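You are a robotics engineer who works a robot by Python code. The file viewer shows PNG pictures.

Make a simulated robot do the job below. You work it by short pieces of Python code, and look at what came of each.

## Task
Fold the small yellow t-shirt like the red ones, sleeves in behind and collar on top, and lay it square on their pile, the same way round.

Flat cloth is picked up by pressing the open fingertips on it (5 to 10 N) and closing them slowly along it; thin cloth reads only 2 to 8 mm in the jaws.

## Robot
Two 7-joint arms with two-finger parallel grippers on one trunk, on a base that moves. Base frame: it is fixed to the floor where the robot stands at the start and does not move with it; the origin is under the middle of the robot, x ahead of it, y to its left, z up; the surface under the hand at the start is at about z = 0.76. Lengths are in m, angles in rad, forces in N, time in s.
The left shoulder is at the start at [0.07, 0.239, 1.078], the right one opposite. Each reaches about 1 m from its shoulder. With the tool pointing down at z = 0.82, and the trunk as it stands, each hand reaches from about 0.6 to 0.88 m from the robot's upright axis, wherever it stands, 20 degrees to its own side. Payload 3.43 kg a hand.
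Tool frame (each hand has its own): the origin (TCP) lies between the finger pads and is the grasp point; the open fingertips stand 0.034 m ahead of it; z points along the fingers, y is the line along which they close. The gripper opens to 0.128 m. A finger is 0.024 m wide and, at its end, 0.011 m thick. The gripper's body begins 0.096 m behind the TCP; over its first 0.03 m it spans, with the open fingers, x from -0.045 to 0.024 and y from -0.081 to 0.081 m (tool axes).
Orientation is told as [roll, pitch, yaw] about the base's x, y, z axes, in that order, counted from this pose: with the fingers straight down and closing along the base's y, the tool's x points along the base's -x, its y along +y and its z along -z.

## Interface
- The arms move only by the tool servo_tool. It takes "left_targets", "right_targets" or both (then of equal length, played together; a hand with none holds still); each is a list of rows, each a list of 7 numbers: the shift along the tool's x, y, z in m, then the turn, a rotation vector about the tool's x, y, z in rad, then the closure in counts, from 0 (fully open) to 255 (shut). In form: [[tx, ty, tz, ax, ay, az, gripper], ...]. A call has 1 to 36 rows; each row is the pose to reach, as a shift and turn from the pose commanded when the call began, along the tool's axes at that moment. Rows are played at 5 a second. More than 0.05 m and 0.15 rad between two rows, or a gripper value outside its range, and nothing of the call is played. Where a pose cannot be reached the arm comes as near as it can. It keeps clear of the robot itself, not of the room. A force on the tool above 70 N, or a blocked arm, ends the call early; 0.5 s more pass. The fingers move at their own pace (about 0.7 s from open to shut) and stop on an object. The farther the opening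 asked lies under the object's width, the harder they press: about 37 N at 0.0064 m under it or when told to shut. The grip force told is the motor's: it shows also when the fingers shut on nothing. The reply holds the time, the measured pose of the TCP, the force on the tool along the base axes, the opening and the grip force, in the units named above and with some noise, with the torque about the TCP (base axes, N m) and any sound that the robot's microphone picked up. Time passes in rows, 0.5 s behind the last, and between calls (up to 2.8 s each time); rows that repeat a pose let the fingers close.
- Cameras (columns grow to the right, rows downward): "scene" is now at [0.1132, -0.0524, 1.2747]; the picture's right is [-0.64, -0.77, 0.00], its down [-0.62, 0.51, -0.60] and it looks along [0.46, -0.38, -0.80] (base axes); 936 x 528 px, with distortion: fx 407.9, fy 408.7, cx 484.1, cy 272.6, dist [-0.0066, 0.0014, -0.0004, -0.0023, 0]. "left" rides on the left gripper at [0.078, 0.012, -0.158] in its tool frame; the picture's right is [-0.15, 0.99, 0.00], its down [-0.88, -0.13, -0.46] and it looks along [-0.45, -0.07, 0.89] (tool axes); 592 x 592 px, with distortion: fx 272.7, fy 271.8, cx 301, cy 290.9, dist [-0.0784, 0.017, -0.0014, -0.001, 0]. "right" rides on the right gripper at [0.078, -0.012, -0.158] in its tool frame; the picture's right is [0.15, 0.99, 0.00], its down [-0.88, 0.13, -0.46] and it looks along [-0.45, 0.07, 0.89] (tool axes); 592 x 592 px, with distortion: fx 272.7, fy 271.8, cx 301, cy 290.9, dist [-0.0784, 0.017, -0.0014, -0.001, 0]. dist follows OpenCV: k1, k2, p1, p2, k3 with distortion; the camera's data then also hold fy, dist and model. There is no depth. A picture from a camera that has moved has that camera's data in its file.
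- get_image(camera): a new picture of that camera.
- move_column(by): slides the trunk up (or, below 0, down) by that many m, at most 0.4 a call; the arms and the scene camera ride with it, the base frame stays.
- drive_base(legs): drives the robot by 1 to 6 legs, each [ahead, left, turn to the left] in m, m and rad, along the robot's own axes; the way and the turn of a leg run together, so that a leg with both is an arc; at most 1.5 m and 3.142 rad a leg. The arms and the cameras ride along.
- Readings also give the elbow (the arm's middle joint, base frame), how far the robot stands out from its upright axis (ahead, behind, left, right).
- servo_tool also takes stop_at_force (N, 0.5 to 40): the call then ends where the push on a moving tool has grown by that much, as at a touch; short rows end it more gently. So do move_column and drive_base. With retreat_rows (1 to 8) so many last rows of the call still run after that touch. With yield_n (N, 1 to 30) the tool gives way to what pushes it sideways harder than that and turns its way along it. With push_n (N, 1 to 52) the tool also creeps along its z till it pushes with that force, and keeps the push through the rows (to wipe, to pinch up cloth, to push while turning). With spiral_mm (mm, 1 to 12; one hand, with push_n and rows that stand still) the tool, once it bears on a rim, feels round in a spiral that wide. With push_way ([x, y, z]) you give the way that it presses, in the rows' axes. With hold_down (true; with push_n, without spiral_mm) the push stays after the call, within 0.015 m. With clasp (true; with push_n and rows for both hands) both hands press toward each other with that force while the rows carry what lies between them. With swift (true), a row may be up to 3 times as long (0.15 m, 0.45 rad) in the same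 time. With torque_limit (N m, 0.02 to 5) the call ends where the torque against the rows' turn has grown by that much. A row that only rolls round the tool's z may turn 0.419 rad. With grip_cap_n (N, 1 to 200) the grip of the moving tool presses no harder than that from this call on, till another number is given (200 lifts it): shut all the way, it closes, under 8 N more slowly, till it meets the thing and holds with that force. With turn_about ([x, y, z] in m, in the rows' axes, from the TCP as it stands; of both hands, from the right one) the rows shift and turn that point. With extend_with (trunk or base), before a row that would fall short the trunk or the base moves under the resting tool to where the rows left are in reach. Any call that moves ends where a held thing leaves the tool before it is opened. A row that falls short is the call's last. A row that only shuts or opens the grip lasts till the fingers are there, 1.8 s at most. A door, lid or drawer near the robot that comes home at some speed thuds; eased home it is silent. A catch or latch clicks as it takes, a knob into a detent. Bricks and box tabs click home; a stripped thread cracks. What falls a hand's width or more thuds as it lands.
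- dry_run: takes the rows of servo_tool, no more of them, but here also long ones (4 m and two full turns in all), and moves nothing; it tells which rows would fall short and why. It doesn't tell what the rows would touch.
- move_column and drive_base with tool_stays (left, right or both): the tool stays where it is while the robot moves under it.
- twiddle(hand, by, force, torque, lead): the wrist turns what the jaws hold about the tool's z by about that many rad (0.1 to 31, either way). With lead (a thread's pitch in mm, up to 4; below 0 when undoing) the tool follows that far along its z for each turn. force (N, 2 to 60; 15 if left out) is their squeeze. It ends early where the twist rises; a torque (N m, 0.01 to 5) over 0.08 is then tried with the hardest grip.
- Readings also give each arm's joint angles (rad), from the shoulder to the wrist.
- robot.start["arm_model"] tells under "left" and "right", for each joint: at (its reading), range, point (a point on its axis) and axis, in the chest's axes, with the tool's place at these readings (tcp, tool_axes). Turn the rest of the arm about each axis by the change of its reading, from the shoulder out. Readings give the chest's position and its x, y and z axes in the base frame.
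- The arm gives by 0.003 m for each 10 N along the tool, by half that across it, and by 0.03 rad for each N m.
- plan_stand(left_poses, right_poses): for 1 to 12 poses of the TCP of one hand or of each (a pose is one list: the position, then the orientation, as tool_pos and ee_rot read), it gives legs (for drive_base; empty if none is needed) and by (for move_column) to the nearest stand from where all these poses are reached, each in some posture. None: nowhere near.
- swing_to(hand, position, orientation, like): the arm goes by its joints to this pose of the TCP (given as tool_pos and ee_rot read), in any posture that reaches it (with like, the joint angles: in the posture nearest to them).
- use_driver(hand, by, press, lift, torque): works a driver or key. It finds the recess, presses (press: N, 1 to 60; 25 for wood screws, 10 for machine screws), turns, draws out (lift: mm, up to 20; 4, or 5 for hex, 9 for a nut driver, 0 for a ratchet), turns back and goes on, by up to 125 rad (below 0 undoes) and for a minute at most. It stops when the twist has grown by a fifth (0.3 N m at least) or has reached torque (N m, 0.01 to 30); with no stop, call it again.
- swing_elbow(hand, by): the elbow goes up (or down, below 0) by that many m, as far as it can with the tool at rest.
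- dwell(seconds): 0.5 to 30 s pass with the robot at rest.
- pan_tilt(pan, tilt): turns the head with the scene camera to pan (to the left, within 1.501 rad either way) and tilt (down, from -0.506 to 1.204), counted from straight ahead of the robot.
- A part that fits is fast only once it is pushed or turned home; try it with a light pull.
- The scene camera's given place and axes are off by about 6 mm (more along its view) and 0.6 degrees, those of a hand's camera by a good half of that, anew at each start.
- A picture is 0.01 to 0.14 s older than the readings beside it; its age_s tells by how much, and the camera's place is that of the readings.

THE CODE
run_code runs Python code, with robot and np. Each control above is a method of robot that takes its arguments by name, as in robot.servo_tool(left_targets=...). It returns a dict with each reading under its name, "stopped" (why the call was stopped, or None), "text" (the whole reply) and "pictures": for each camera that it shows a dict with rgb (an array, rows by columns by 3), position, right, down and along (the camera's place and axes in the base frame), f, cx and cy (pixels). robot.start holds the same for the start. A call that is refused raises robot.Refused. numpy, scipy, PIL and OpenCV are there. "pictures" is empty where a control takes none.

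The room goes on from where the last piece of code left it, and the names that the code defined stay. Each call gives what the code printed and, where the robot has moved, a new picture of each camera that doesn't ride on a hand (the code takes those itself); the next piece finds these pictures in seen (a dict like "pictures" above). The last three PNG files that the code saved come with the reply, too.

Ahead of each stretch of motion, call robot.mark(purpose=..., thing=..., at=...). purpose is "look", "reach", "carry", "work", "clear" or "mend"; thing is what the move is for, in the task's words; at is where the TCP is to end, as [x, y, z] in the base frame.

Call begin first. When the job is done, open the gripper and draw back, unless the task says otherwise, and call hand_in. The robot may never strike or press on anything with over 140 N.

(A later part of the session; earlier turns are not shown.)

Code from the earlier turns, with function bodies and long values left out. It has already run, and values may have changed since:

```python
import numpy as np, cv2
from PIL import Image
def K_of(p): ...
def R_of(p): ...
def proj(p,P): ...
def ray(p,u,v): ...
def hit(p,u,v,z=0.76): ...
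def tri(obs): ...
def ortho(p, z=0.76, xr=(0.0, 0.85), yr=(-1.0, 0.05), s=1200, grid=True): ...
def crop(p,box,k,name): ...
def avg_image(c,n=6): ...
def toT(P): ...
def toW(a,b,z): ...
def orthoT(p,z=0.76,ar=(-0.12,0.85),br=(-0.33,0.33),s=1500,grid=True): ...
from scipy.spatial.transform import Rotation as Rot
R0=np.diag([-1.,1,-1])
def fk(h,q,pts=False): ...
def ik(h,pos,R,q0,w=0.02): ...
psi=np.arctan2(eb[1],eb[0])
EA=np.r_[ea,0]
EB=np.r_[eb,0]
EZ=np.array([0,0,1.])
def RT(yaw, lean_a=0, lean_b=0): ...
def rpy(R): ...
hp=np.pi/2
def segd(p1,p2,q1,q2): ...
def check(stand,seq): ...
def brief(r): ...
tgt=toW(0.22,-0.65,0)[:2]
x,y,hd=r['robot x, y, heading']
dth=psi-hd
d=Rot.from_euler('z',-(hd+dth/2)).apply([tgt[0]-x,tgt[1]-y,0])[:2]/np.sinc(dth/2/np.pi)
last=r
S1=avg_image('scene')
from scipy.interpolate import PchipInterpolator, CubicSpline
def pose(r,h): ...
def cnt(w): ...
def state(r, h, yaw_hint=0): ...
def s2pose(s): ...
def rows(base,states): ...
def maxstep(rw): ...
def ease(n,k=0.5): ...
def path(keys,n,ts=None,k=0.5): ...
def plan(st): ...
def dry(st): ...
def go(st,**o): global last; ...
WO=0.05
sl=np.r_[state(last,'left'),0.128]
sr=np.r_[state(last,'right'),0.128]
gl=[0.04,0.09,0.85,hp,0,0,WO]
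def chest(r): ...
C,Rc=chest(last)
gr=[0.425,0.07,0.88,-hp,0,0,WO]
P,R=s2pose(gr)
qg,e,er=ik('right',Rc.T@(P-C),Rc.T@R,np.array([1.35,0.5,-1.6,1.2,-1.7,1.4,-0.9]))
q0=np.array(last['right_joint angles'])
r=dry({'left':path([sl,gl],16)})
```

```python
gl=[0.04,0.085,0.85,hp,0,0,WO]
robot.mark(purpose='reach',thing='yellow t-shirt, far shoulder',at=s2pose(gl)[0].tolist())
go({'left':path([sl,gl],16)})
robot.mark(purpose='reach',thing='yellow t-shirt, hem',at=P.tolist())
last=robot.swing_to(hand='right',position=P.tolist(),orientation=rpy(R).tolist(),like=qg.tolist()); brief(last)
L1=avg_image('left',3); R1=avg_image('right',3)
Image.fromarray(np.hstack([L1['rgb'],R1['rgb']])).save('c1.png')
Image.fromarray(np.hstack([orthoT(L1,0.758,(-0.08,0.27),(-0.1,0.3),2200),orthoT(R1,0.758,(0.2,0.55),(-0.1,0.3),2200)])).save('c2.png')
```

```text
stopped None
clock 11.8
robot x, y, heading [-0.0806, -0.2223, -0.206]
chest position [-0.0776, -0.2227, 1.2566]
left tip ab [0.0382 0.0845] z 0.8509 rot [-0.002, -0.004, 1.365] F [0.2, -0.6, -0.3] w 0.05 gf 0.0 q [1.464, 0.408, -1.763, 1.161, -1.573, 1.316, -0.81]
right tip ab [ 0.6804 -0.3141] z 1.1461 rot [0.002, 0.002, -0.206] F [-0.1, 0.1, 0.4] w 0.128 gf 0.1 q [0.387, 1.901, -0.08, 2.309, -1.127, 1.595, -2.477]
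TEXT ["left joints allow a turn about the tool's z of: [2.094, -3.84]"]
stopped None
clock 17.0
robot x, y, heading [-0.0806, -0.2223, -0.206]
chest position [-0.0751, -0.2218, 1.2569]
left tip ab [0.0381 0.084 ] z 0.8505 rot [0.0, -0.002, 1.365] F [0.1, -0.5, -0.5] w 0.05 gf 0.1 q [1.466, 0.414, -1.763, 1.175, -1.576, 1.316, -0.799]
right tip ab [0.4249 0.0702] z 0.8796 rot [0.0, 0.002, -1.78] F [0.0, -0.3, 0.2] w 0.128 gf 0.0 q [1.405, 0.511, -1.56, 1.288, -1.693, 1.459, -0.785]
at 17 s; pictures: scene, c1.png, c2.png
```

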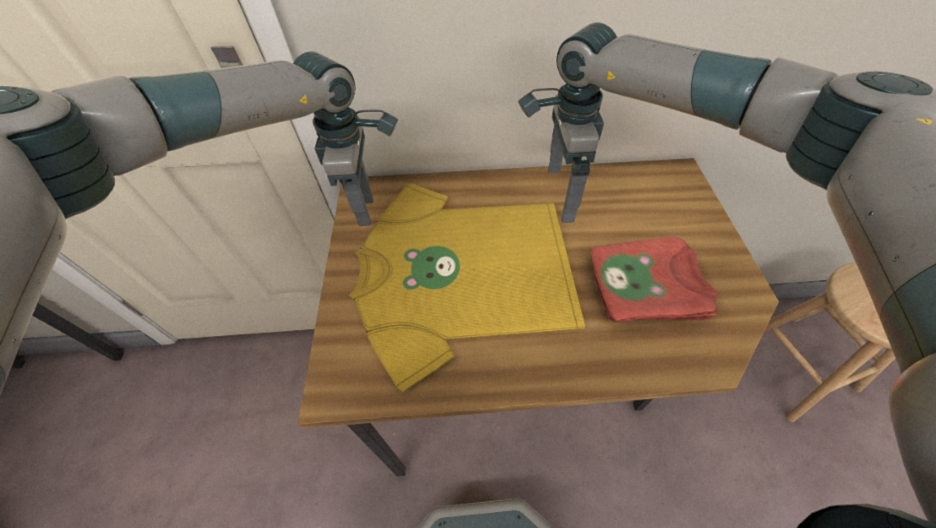

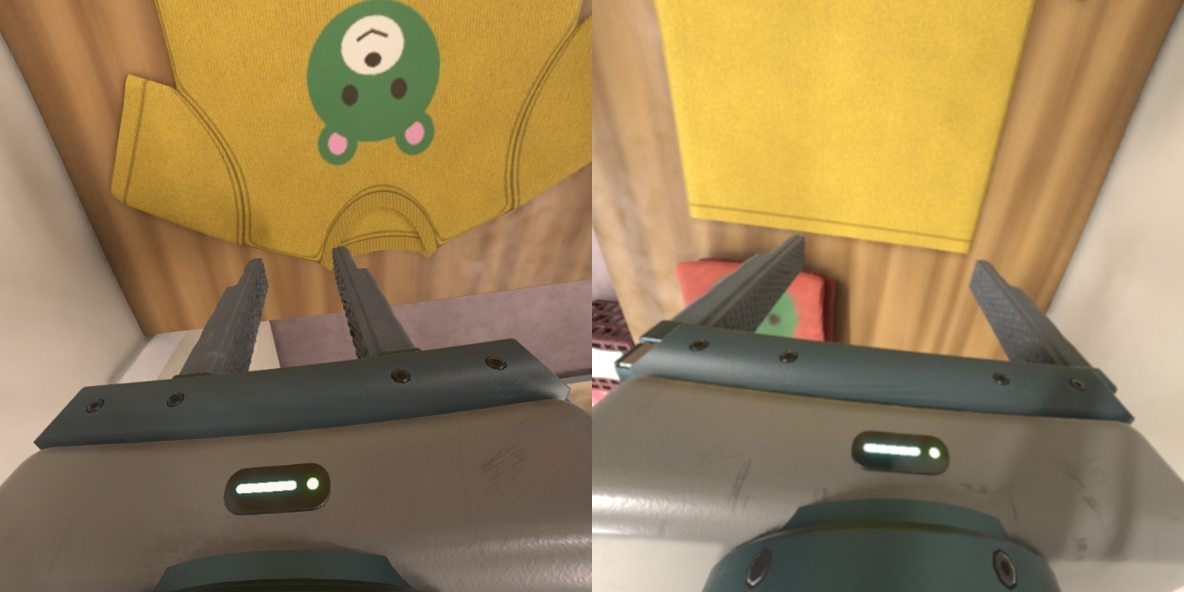

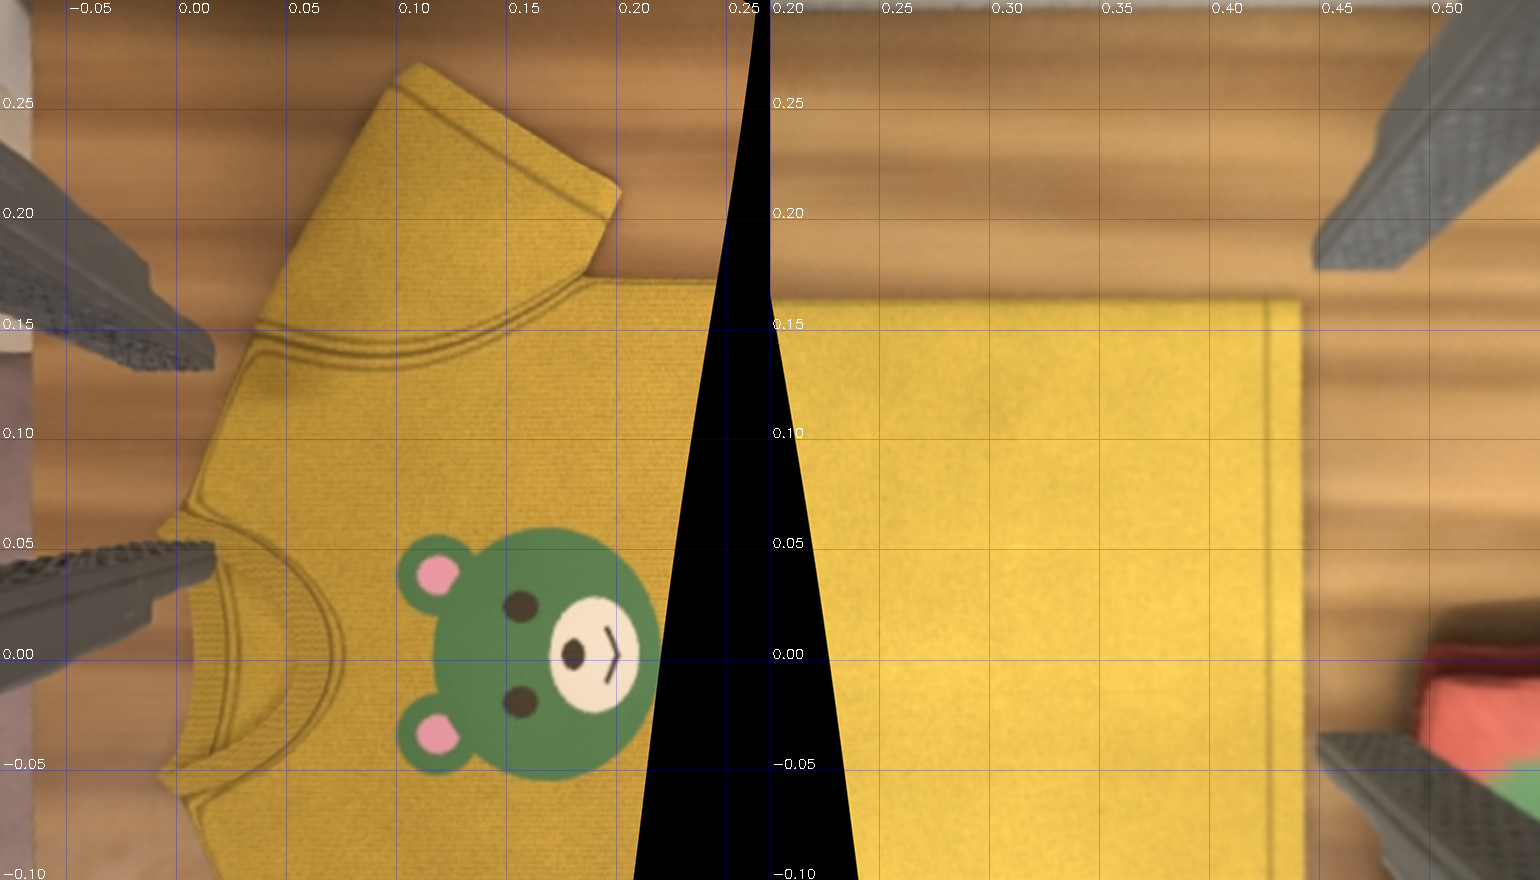

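```python
sl=np.r_[state(last,'left'),WO]; sr=np.r_[state(last,'right'),0.128]
gl=[0.039,0.096,0.772,hp,0,0,WO]; gr=[0.424,0.093,0.772,-hp,0,0,WO]
ml=[0.039,0.095,0.795,hp,0,0,WO]; mr=[0.424,0.091,0.80,-hp,0,0,WO]
robot.mark(purpose='reach',thing='yellow t-shirt, far fold line',at=toW(0.039,0.096,0.794).tolist())
go({'left':path([sl,ml,gl],7,[0,0.7,1]),'right':path([sr,mr,gr],7,[0,0.7,1])})
hold=[[0,0,0,0,0,0,cnt(WO)]]*7
last=robot.servo_tool(left_targets=hold,right_targets=hold,push_n=7); brief(last)
def hands(name='c1.png',k=1):
    global Lp,Rp
    Lp=robot.get_image(camera='left')['pictures']['left']; Rp=robot.get_image(camera='right')['pictures']['right']
    im=Image.fromarray(np.hstack([Lp['rgb'][:430],Rp['rgb'][:430]])); im.resize((int(im.width*1.5),int(im.height*1.5)),Image.LANCZOS).save(name)
hands()
```

```text
stopped None
clock 20.2
robot x, y, heading [-0.0806, -0.2223, -0.206]
chest position [-0.075, -0.2218, 1.2569]
left tip ab [0.0396 0.0961] z 0.7724 rot [0.002, 0.003, 1.358] F [0.3, 0.0, 0.1] w 0.05 gf 0.0 q [1.349, 0.335, -1.768, 0.981, -1.599, 1.225, -0.906]
right tip ab [0.4244 0.0934] z 0.7722 rot [-0.002, -0.005, -1.78] F [-0.2, 0.4, 0.6] w 0.049 gf 0.1 q [1.272, 0.396, -1.588, 1.016, -1.745, 1.314, -0.922]
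TEXT ["left joints allow a turn about the tool's z of: [1.92, -3.84]", "right joints allow a turn about the tool's z of: [4.014, -1.92]"]
stopped None
clock 21.8
robot x, y, heading [-0.0807, -0.2223, -0.206]
chest position [-0.0774, -0.2212, 1.2572]
left tip ab [0.04  0.096] z 0.7625 rot [0.002, 0.005, 1.358] F [-1.7, 0.0, 7.9] w 0.05 gf 0.0 q [1.33, 0.319, -1.766, 0.941, -1.597, 1.215, -0.929]
right tip ab [0.4245 0.0931] z 0.7624 rot [0.002, -0.005, -1.782] F [-0.3, 0.7, 9.1] w 0.049 gf 0.0 q [1.258, 0.384, -1.59, 0.984, -1.749, 1.299, -0.937]
TEXT ["left joints allow a turn about the tool's z of: [1.92, -3.84]", "right joints allow a turn about the tool's z of: [4.014, -1.92]"]
at 22 s; pictures: scene, c1.png
```

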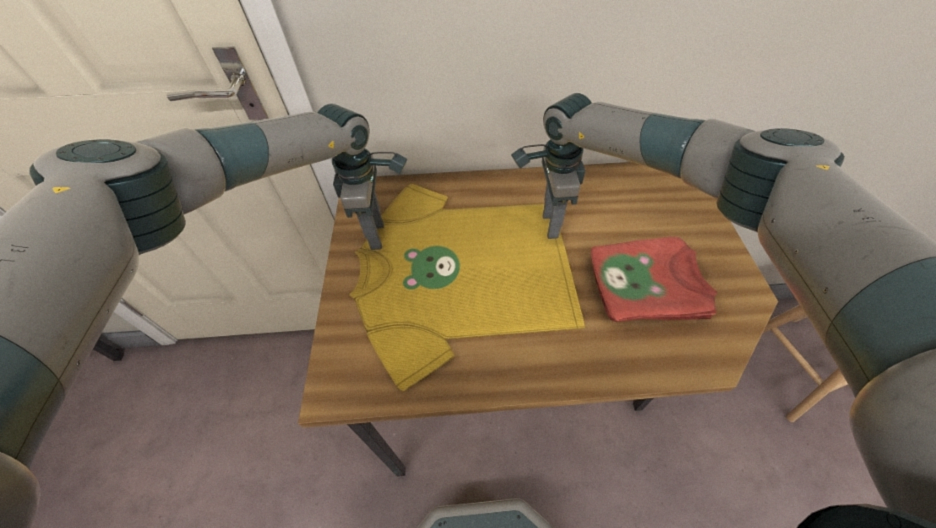

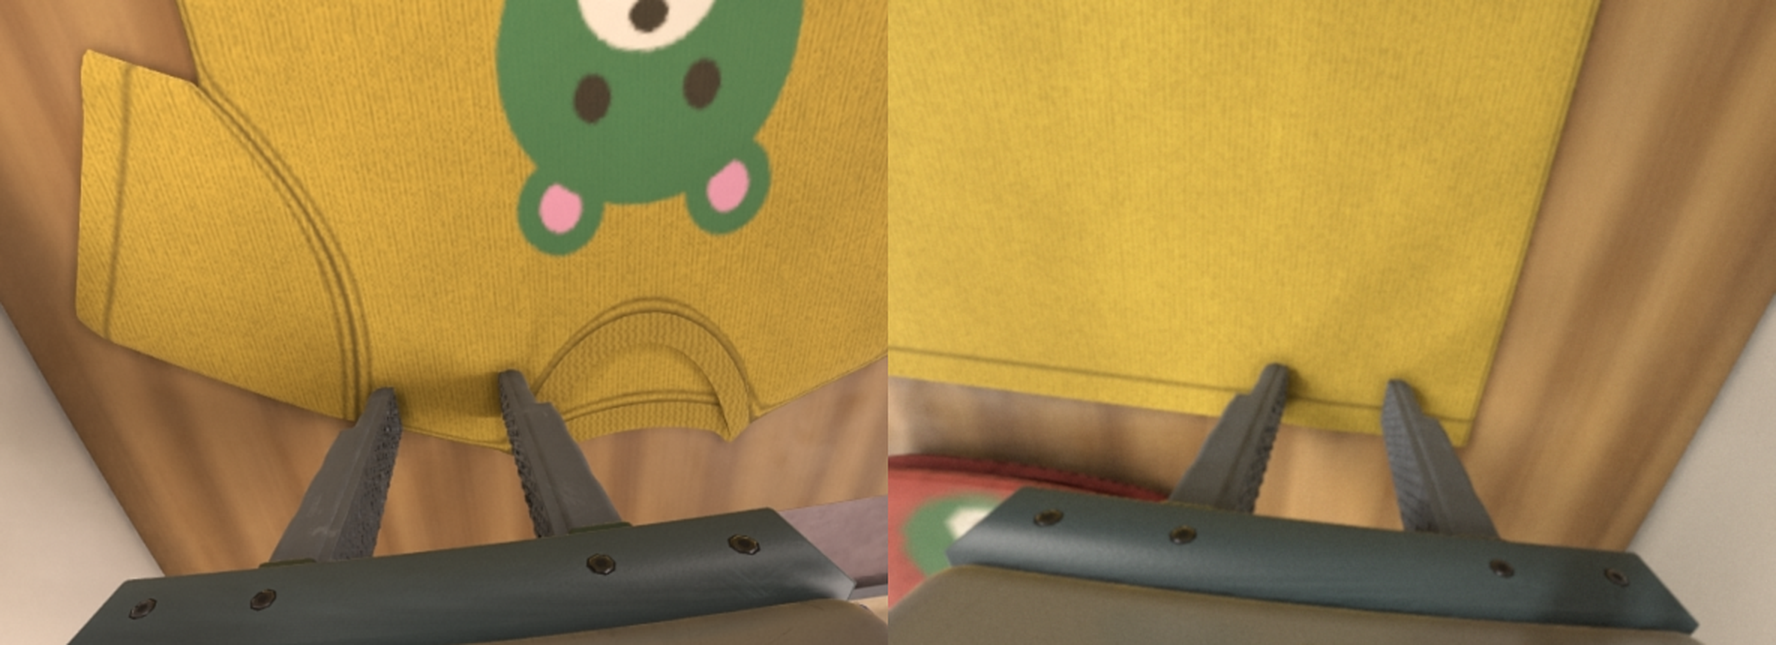

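```python
robot.mark(purpose='work',thing='yellow t-shirt, pinch the far fold line',at=list(last['left_tool_pos']))
cl=[[0,0,0,0,0,0,cnt(w)] for w in np.linspace(WO,0,11)[1:]]+[[0,0,0,0,0,0,255]]*2
last=robot.servo_tool(left_targets=cl,right_targets=cl,push_n=7); brief(last)
hands()
```

```text
stopped None
clock 26.5
robot x, y, heading [-0.0806, -0.2223, -0.206]
chest position [-0.0769, -0.2214, 1.257]
left tip ab [0.0406 0.0962] z 0.7627 rot [0.002, 0.002, 1.361] F [0.1, -1.0, 5.5] w 0.0038 gf 37.1 q [1.332, 0.319, -1.768, 0.944, -1.6, 1.216, -0.92]
right tip ab [0.424  0.0935] z 0.7625 rot [-0.003, -0.003, -1.784] F [-1.4, 0.9, 8.3] w 0.0032 gf 37.0 q [1.258, 0.38, -1.588, 0.977, -1.744, 1.302, -0.941]
TEXT ["left joints allow a turn about the tool's z of: [1.92, -3.84]", "right joints allow a turn about the tool's z of: [4.014, -1.92]"]
at 26 s; pictures: scene, c1.png
```

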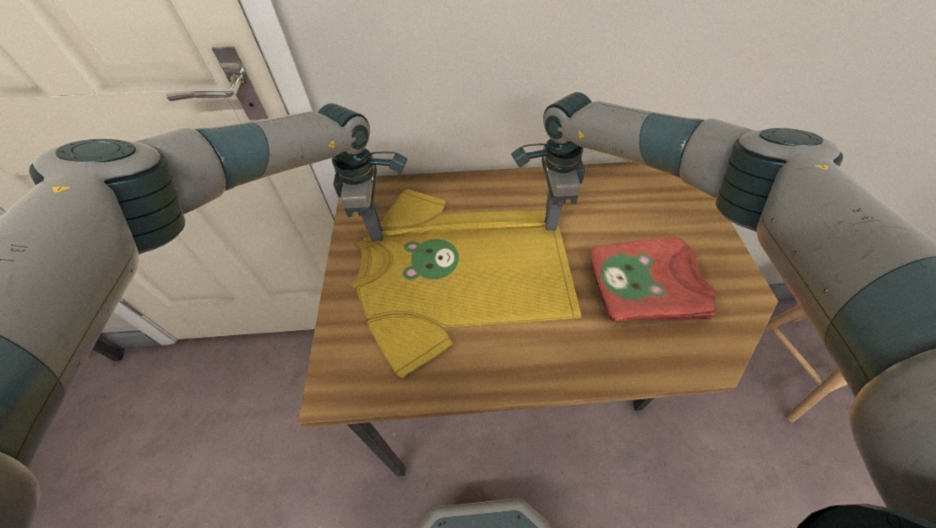

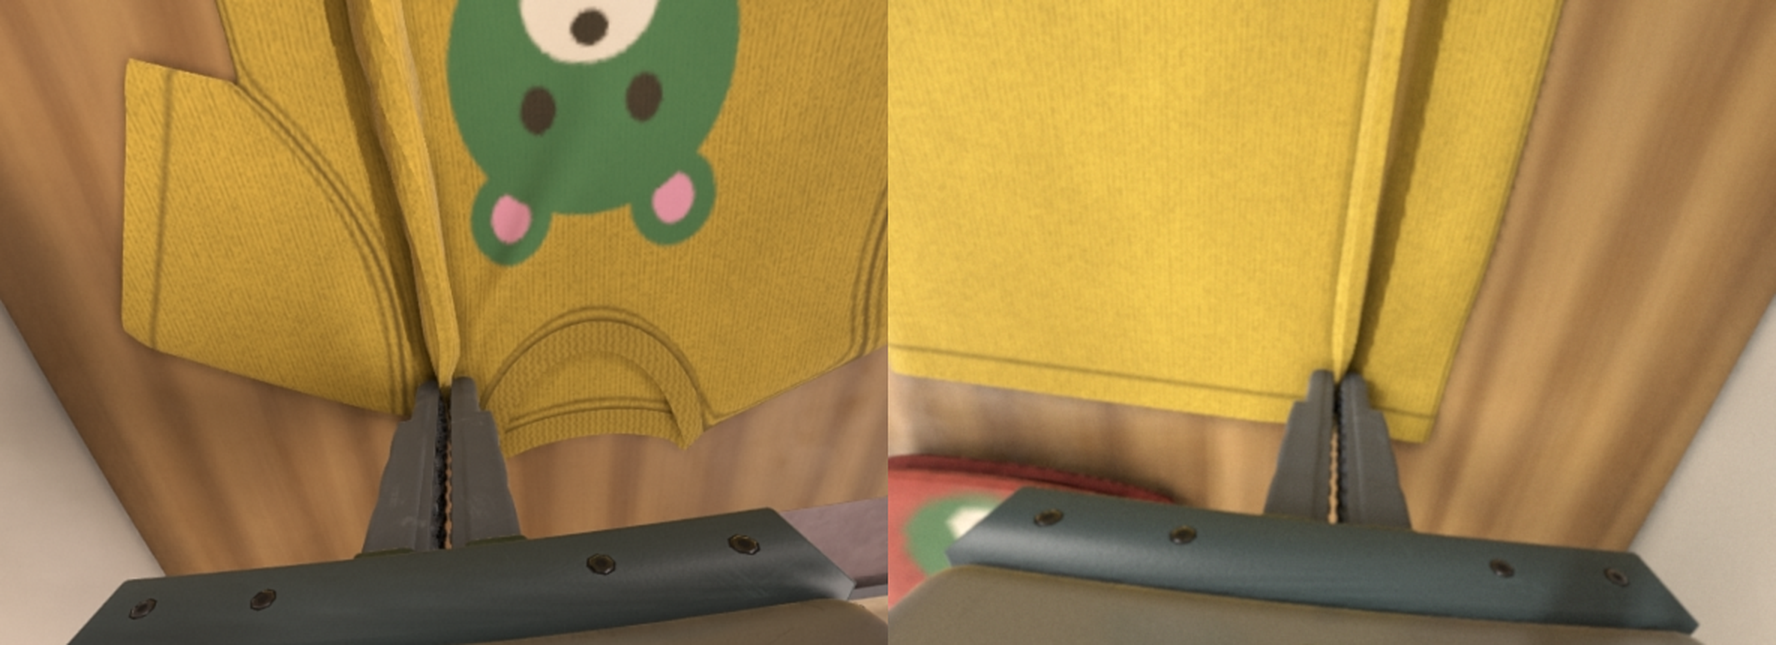

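```python
sl=np.r_[state(last,'left'),0]; sr=np.r_[state(last,'right'),0]
def both(keys,n,ts,aL,aR,k=0.5):
    # keys: (da,b,z,lean_b)
    Lk=[sl]+[[aL+d,b,z,hp,0,lb,0] for d,b,z,lb in keys]; Rk=[sr]+[[aR+d,b,z,-hp,0,lb,0] for d,b,z,lb in keys]
    return {'left':path(Lk,n,ts,k),'right':path(Rk,n,ts,k)}
aL,aR=0.040,0.4245
st=both([(-0.006,0.115,0.88,0.08),(-0.018,0.195,1.118,0.35)],20,[0,0.33,1],aL,aR,0.7)
d=dry(st)
if 'every row' in d['text']:
    robot.mark(purpose='work',thing='yellow t-shirt, lift to turn it over',at=s2pose(st['left'][-1])[0].tolist())
    go(st); hands()
```

```text
{'left_targets': (np.float64(0.0255), np.float64(0.027), np.float64(0.027)), 'right_targets': (np.float64(0.0255), np.float64(0.027), np.float64(0.027))}
every row is in reach
stopped None
clock 31.2
robot x, y, heading [-0.0806, -0.2223, -0.206]
chest position [-0.0747, -0.2218, 1.2569]
left tip ab [0.0215 0.1938] z 1.1143 rot [-0.354, -0.002, 1.358] F [-0.7, -0.6, 0.0] w 0.0036 gf 36.7 q [1.773, 0.422, -1.642, 1.117, -1.642, 1.386, -0.871]
right tip ab [0.4065 0.1937] z 1.1150 rot [0.351, 0.0, -1.777] F [0.2, 0.3, 0.2] w 0.0032 gf 36.9 q [1.695, 0.412, -1.473, 1.115, -1.765, 1.482, -0.871]
TEXT ["left joints allow a turn about the tool's z of: [2.094, -3.84]", "right joints allow a turn about the tool's z of: [4.189, -2.094]"]
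at 32 s; pictures: scene, c1.png
```

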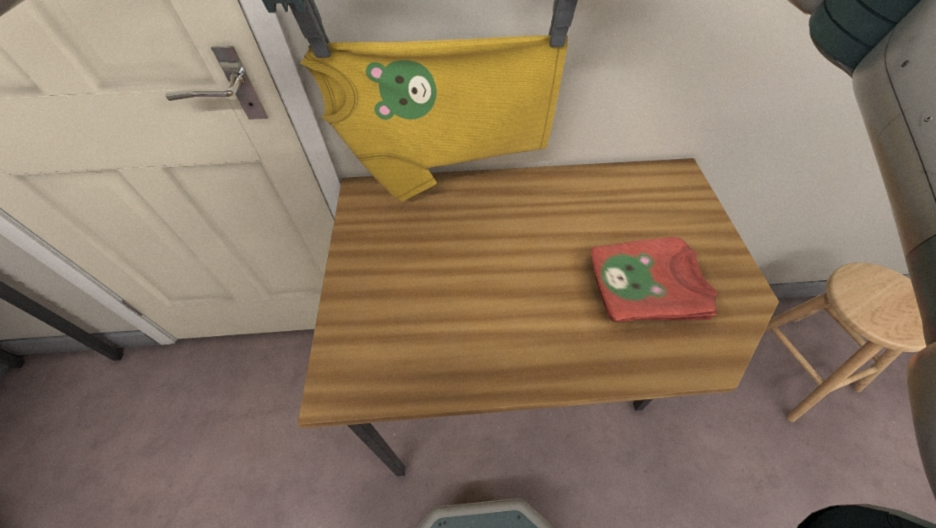

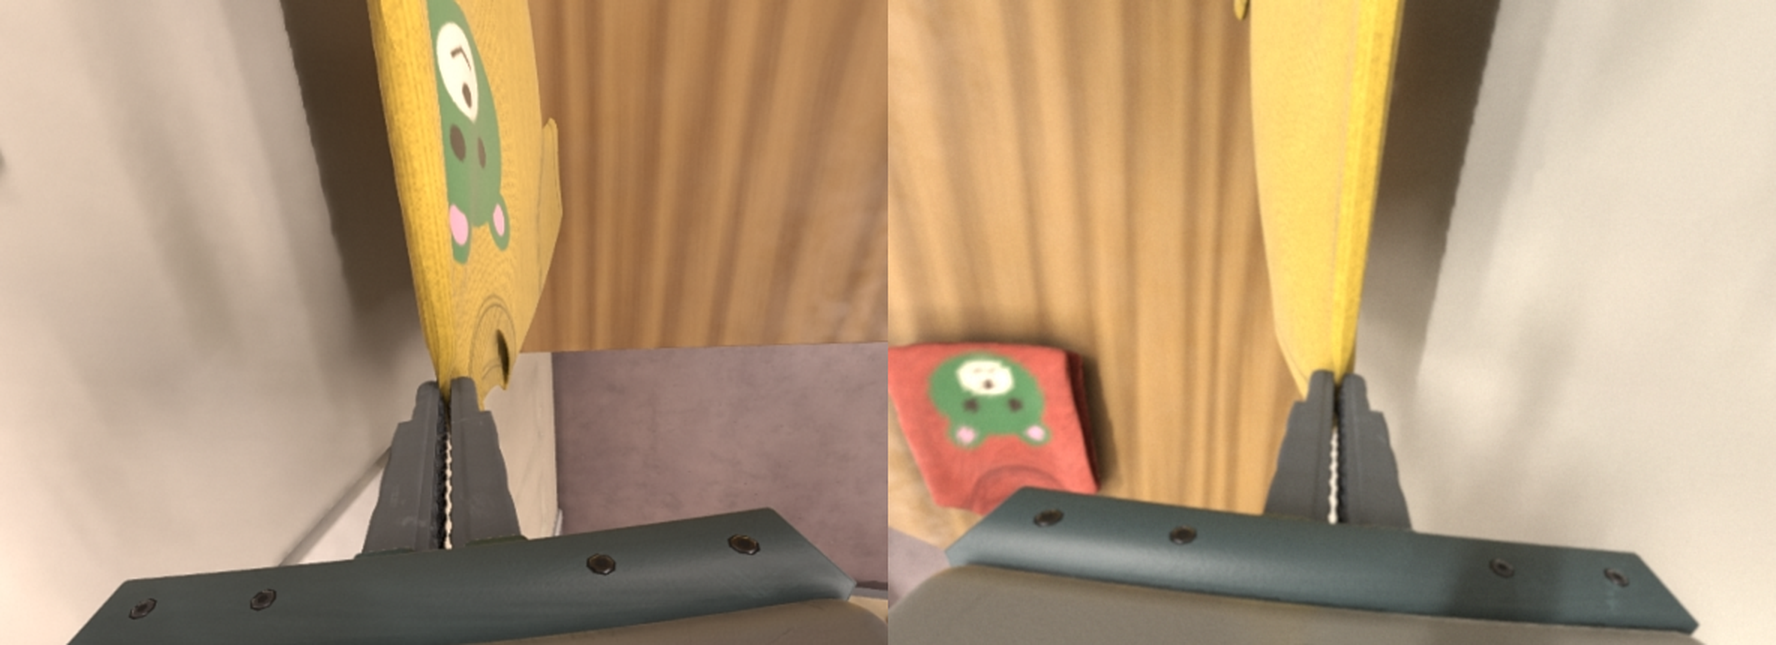

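```python
S2=avg_image('scene',3); L2=avg_image('left',3); R2=avg_image('right',3)
crop(S2,(280,20,600,220),5,'c1.png'); crop(L2,(230,0,430,280),5,'c2.png')
sl=np.r_[state(last,'left'),0]; sr=np.r_[state(last,'right'),0]
aL,aR=0.022,0.4065
st=both([(0,0.160,1.092,0.36),(0,0.06,0.995,0.40),(0,-0.10,0.84,0.5),(0,-0.175,0.772,0.6)],24,[0,0.1,0.36,0.79,1],aL,aR,0.6)
d=dry(st)
```

```text
{'left_targets': (np.float64(0.0297), np.float64(0.018), np.float64(0.018)), 'right_targets': (np.float64(0.0297), np.float64(0.018), np.float64(0.018))}
left hand would fall short: row 23, 24 (row 23: joint 5 at its end (1 is at the shoulder); short by 0.007 m and 0.017 rad; another posture of the arm reaches the last pose; with extend_with the robot looks for a place from which the rows are in reach)
right hand would fall short: row 23, 24 (row 23: joint 5 at its end (1 is at the shoulder); short by 0.009 m and 0.017 rad; another posture of the arm reaches the last pose; with extend_with the robot looks for a place from which the rows are in reach)
at 32 s; pictures: scene, c1.png, c2.png
```

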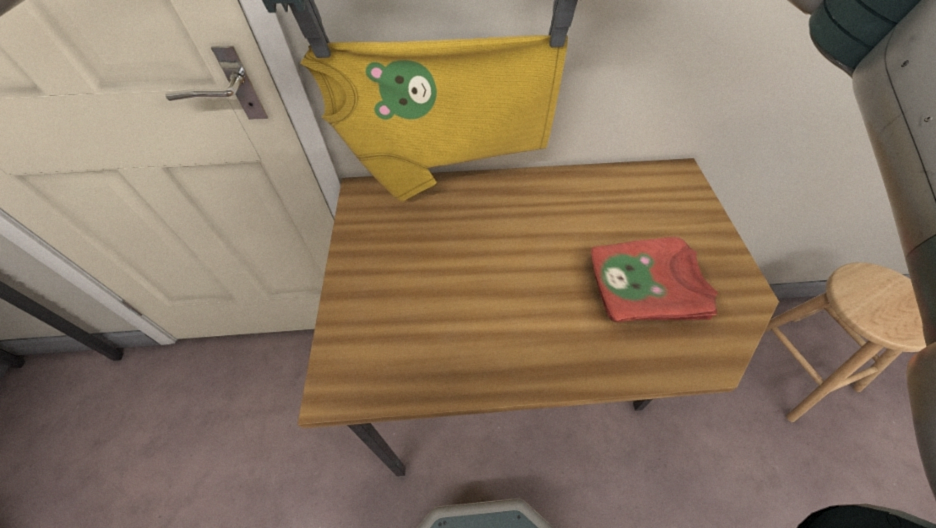

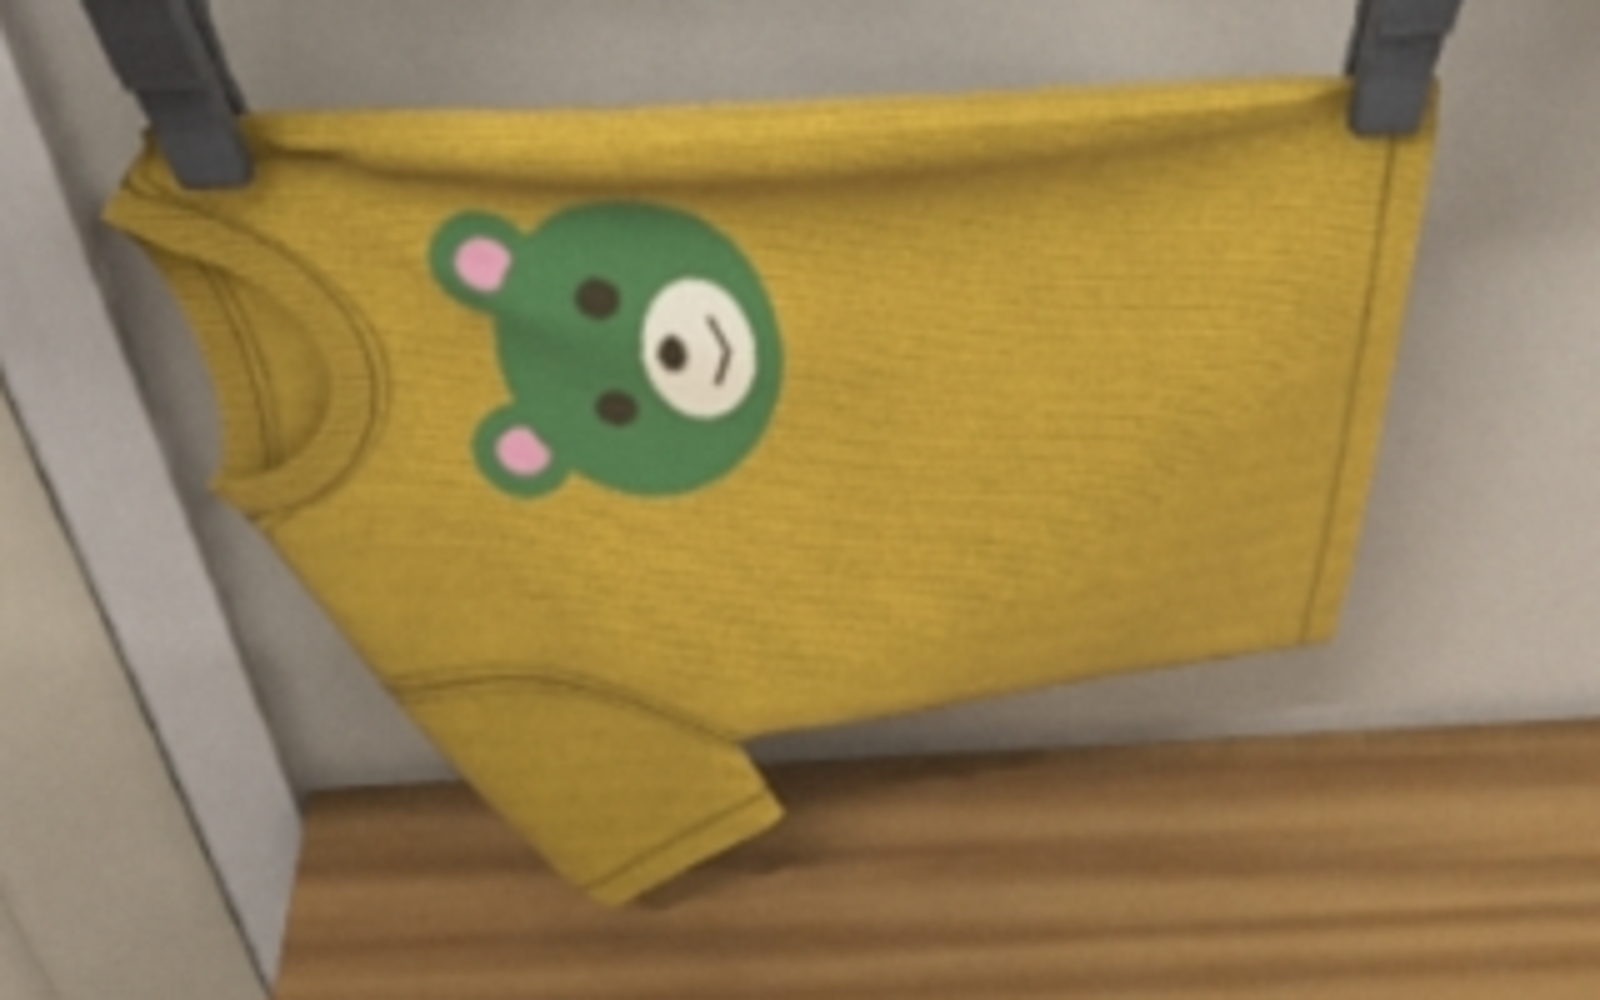

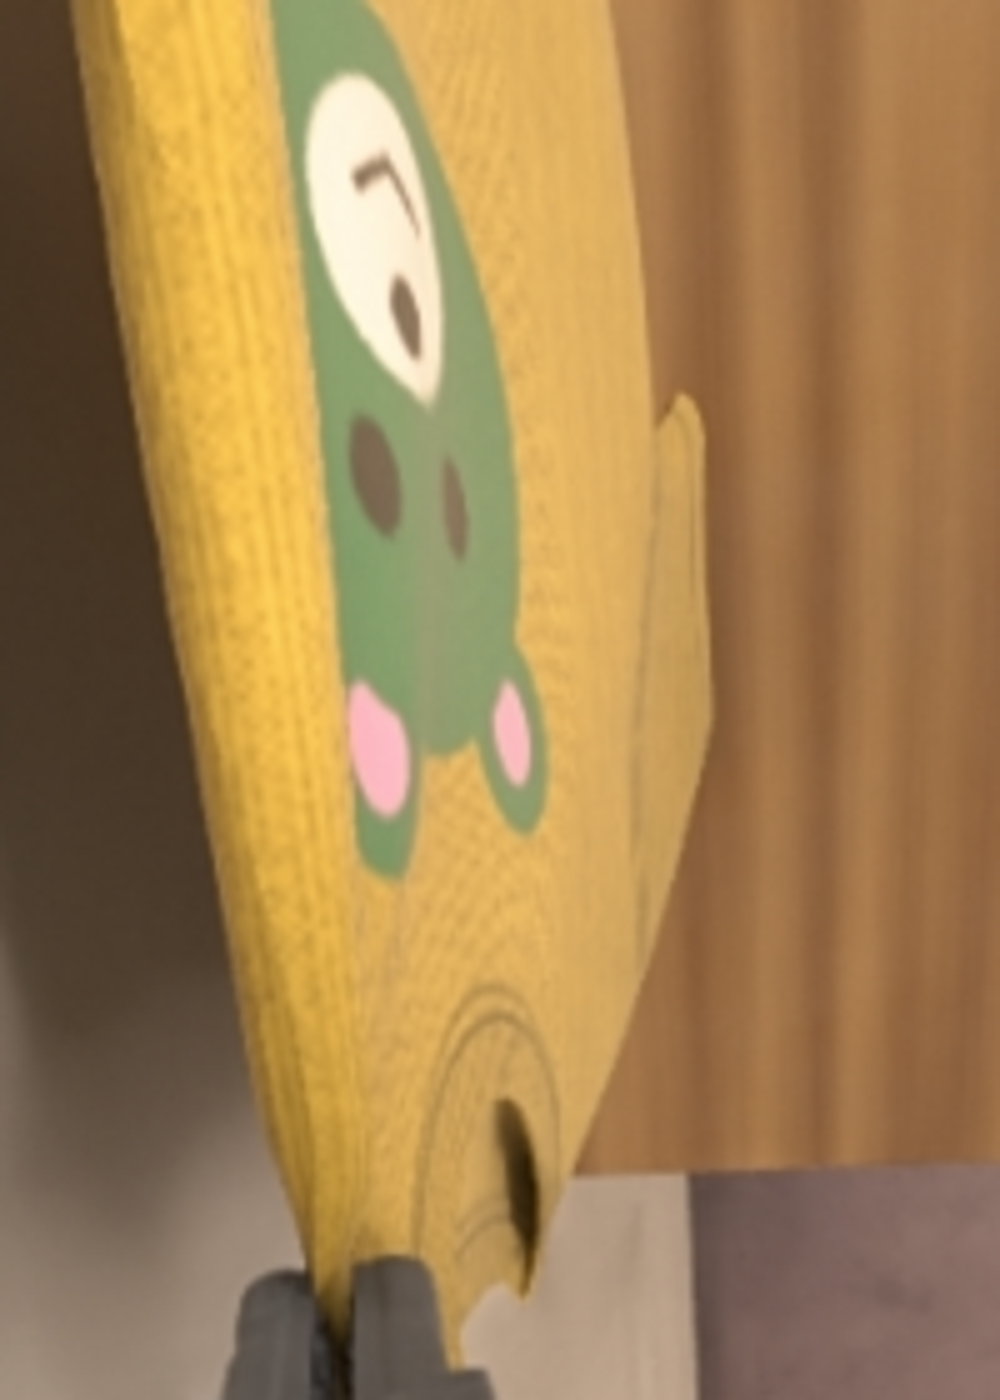

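```python
def T3(obs):
    X,res=tri(obs); return np.round(np.r_[toT(X),X[2]],4),res
print('tip',T3([(S2,280+610/5,20+905/5),(L2,230+712/5,715/5)]))
print('cuff2',T3([(S2,280+785/5,20+813/5),(L2,230+683/5,393/5)]))
print('nose',T3([(S2,280+672/5,20+355/5),(L2,230+405/5,318/5)]))
for lb in (0.5,0.45,0.4):
    st=both([(0,0.160,1.092,0.36),(0,0.06,0.995,0.38),(0,-0.10,0.84,lb-0.03),(0,-0.175,0.772,lb)],24,[0,0.1,0.36,0.79,1],aL,aR,0.6)
    d=dry(st)
```

```text
tip (array([0.0926, 0.1785, 0.7754]), array([0.0046, 0.0046]))
cuff2 (array([0.177 , 0.1755, 0.8288]), array([0.0032, 0.0032]))
nose (array([0.1571, 0.1893, 1.0386]), array([0.0047, 0.0047]))
{'left_targets': (np.float64(0.0297), np.float64(0.014), np.float64(0.014)), 'right_targets': (np.float64(0.0297), np.float64(0.014), np.float64(0.014))}
every row is in reach
{'left_targets': (np.float64(0.0295), np.float64(0.006), np.float64(0.006)), 'right_targets': (np.float64(0.0295), np.float64(0.006), np.float64(0.006))}
every row is in reach
{'left_targets': (np.float64(0.0293), np.float64(0.006), np.float64(0.006)), 'right_targets': (np.float64(0.0293), np.float64(0.006), np.float64(0.006))}
every row is in reach
at 32 s; pictures: scene
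```

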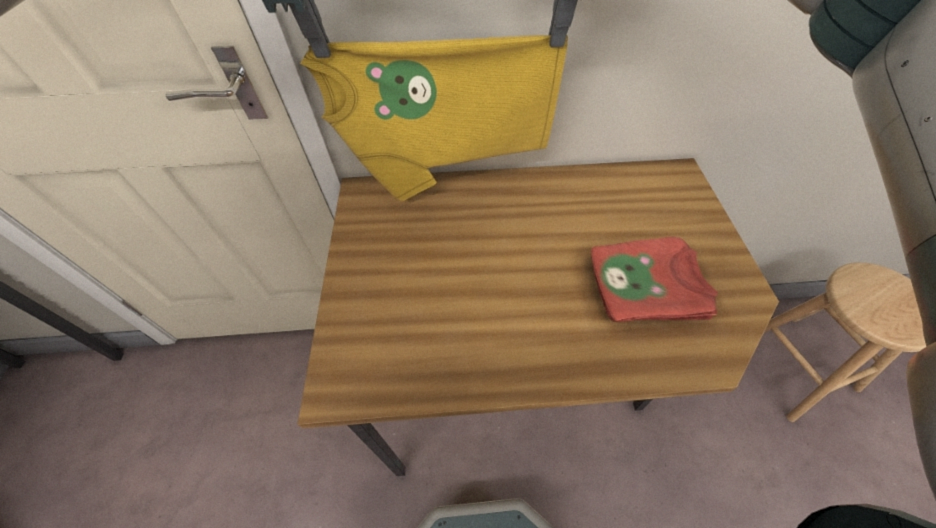

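```python
st=both([(0,0.165,1.098,0.355),(0,0.125,1.085,0.36),(0,0.07,1.04,0.37),(0,0.02,0.99,0.38)],10,[0,0.16,0.36,0.68,1],aL,aR,0.4)
robot.mark(purpose='work',thing='yellow t-shirt, lay it face down',at=s2pose([aL,-0.178,0.772,hp,0,0.47])[0].tolist())
go(st); hands()
```

```text
stopped None
clock 34.3
robot x, y, heading [-0.0806, -0.2223, -0.206]
chest position [-0.0758, -0.2216, 1.2567]
left tip ab [0.0225 0.0201] z 0.9904 rot [-0.379, 0.002, 1.367] F [-0.5, -0.4, 0.2] w 0.0036 gf 37.1 q [1.689, 0.709, -1.77, 1.92, -1.897, 1.299, -0.291]
right tip ab [0.4072 0.0195] z 0.9892 rot [0.381, 0.003, -1.777] F [0.7, 0.7, 1.0] w 0.0032 gf 36.7 q [1.539, 0.712, -1.567, 1.925, -1.962, 1.429, -0.33]
TEXT ["left joints allow a turn about the tool's z of: [2.793, -3.665]", "right joints allow a turn about the tool's z of: [3.665, -2.793]"]
at 35 s; pictures: scene, c1.png
```

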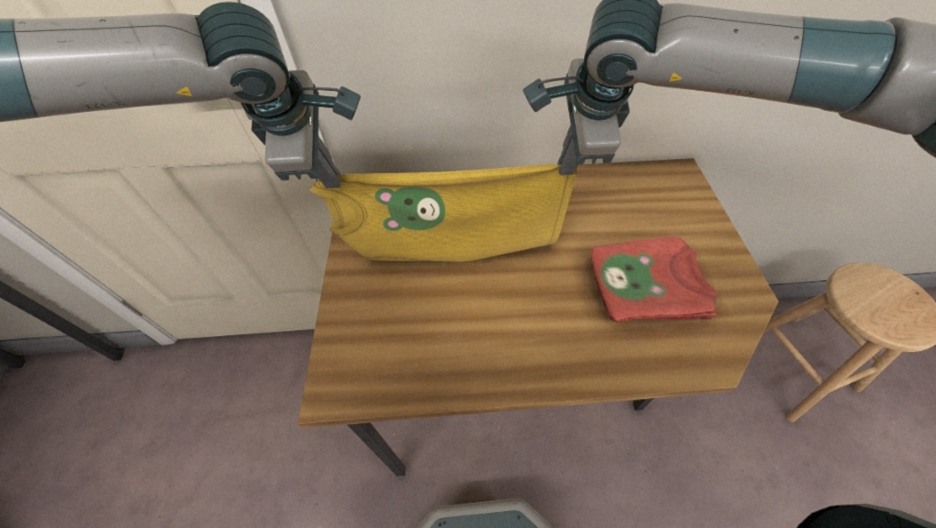

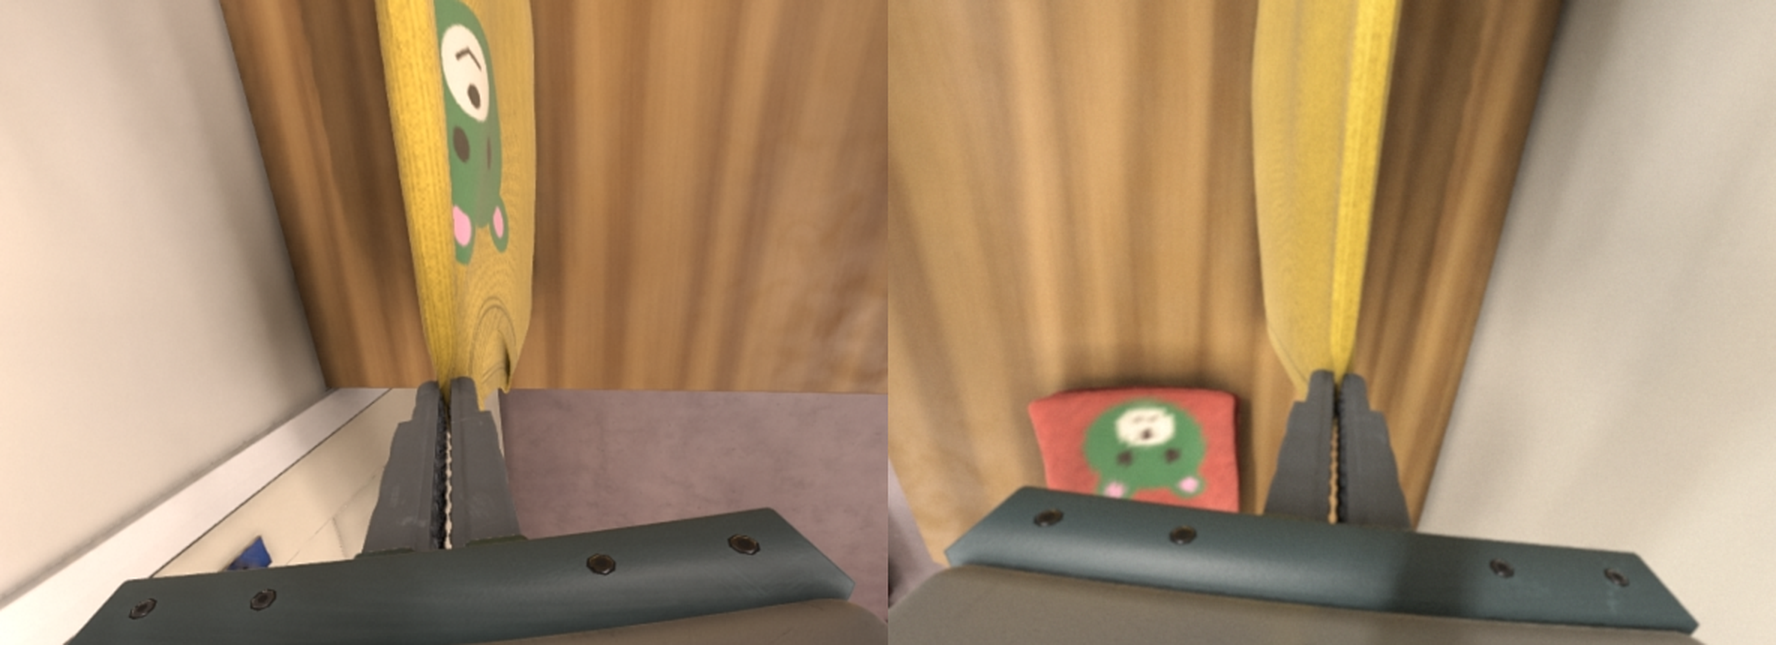

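```python
sl=np.r_[state(last,'left'),0]; sr=np.r_[state(last,'right'),0]
st=both([(0,-0.025,0.958,0.39),(0,-0.115,0.86,0.43),(0,-0.19,0.772,0.46)],14,[0,0.19,0.62,1],aL,aR,0.6)
d=dry(st)
if 'every row' in d['text']:
    go(st); hands()
    S3=avg_image('scene',3); Image.fromarray(orthoT(S3,0.763)).save('c2.png')
```

```text
{'left_targets': (np.float64(0.0303), np.float64(0.01), np.float64(0.01)), 'right_targets': (np.float64(0.0305), np.float64(0.01), np.float64(0.01))}
every row is in reach
stopped None
clock 38.9
robot x, y, heading [-0.0806, -0.2223, -0.206]
chest position [-0.0774, -0.2211, 1.257]
left tip ab [ 0.0219 -0.1908] z 0.7727 rot [-0.456, 0.003, 1.358] F [-0.4, -0.4, 0.5] w 0.0036 gf 37.7 q [1.19, 0.771, -2.009, 2.356, -2.742, 1.41, 0.265]
right tip ab [ 0.4064 -0.1897] z 0.7728 rot [0.456, -0.004, -1.779] F [0.8, 0.5, 0.9] w 0.0032 gf 37.0 q [1.045, 0.78, -1.824, 2.353, -2.74, 1.492, 0.161]
TEXT ["left joints allow a turn about the tool's z of: [3.665, -3.491]", "right joints allow a turn about the tool's z of: [3.491, -3.665]"]
at 39 s; pictures: scene, c1.png, c2.png
```

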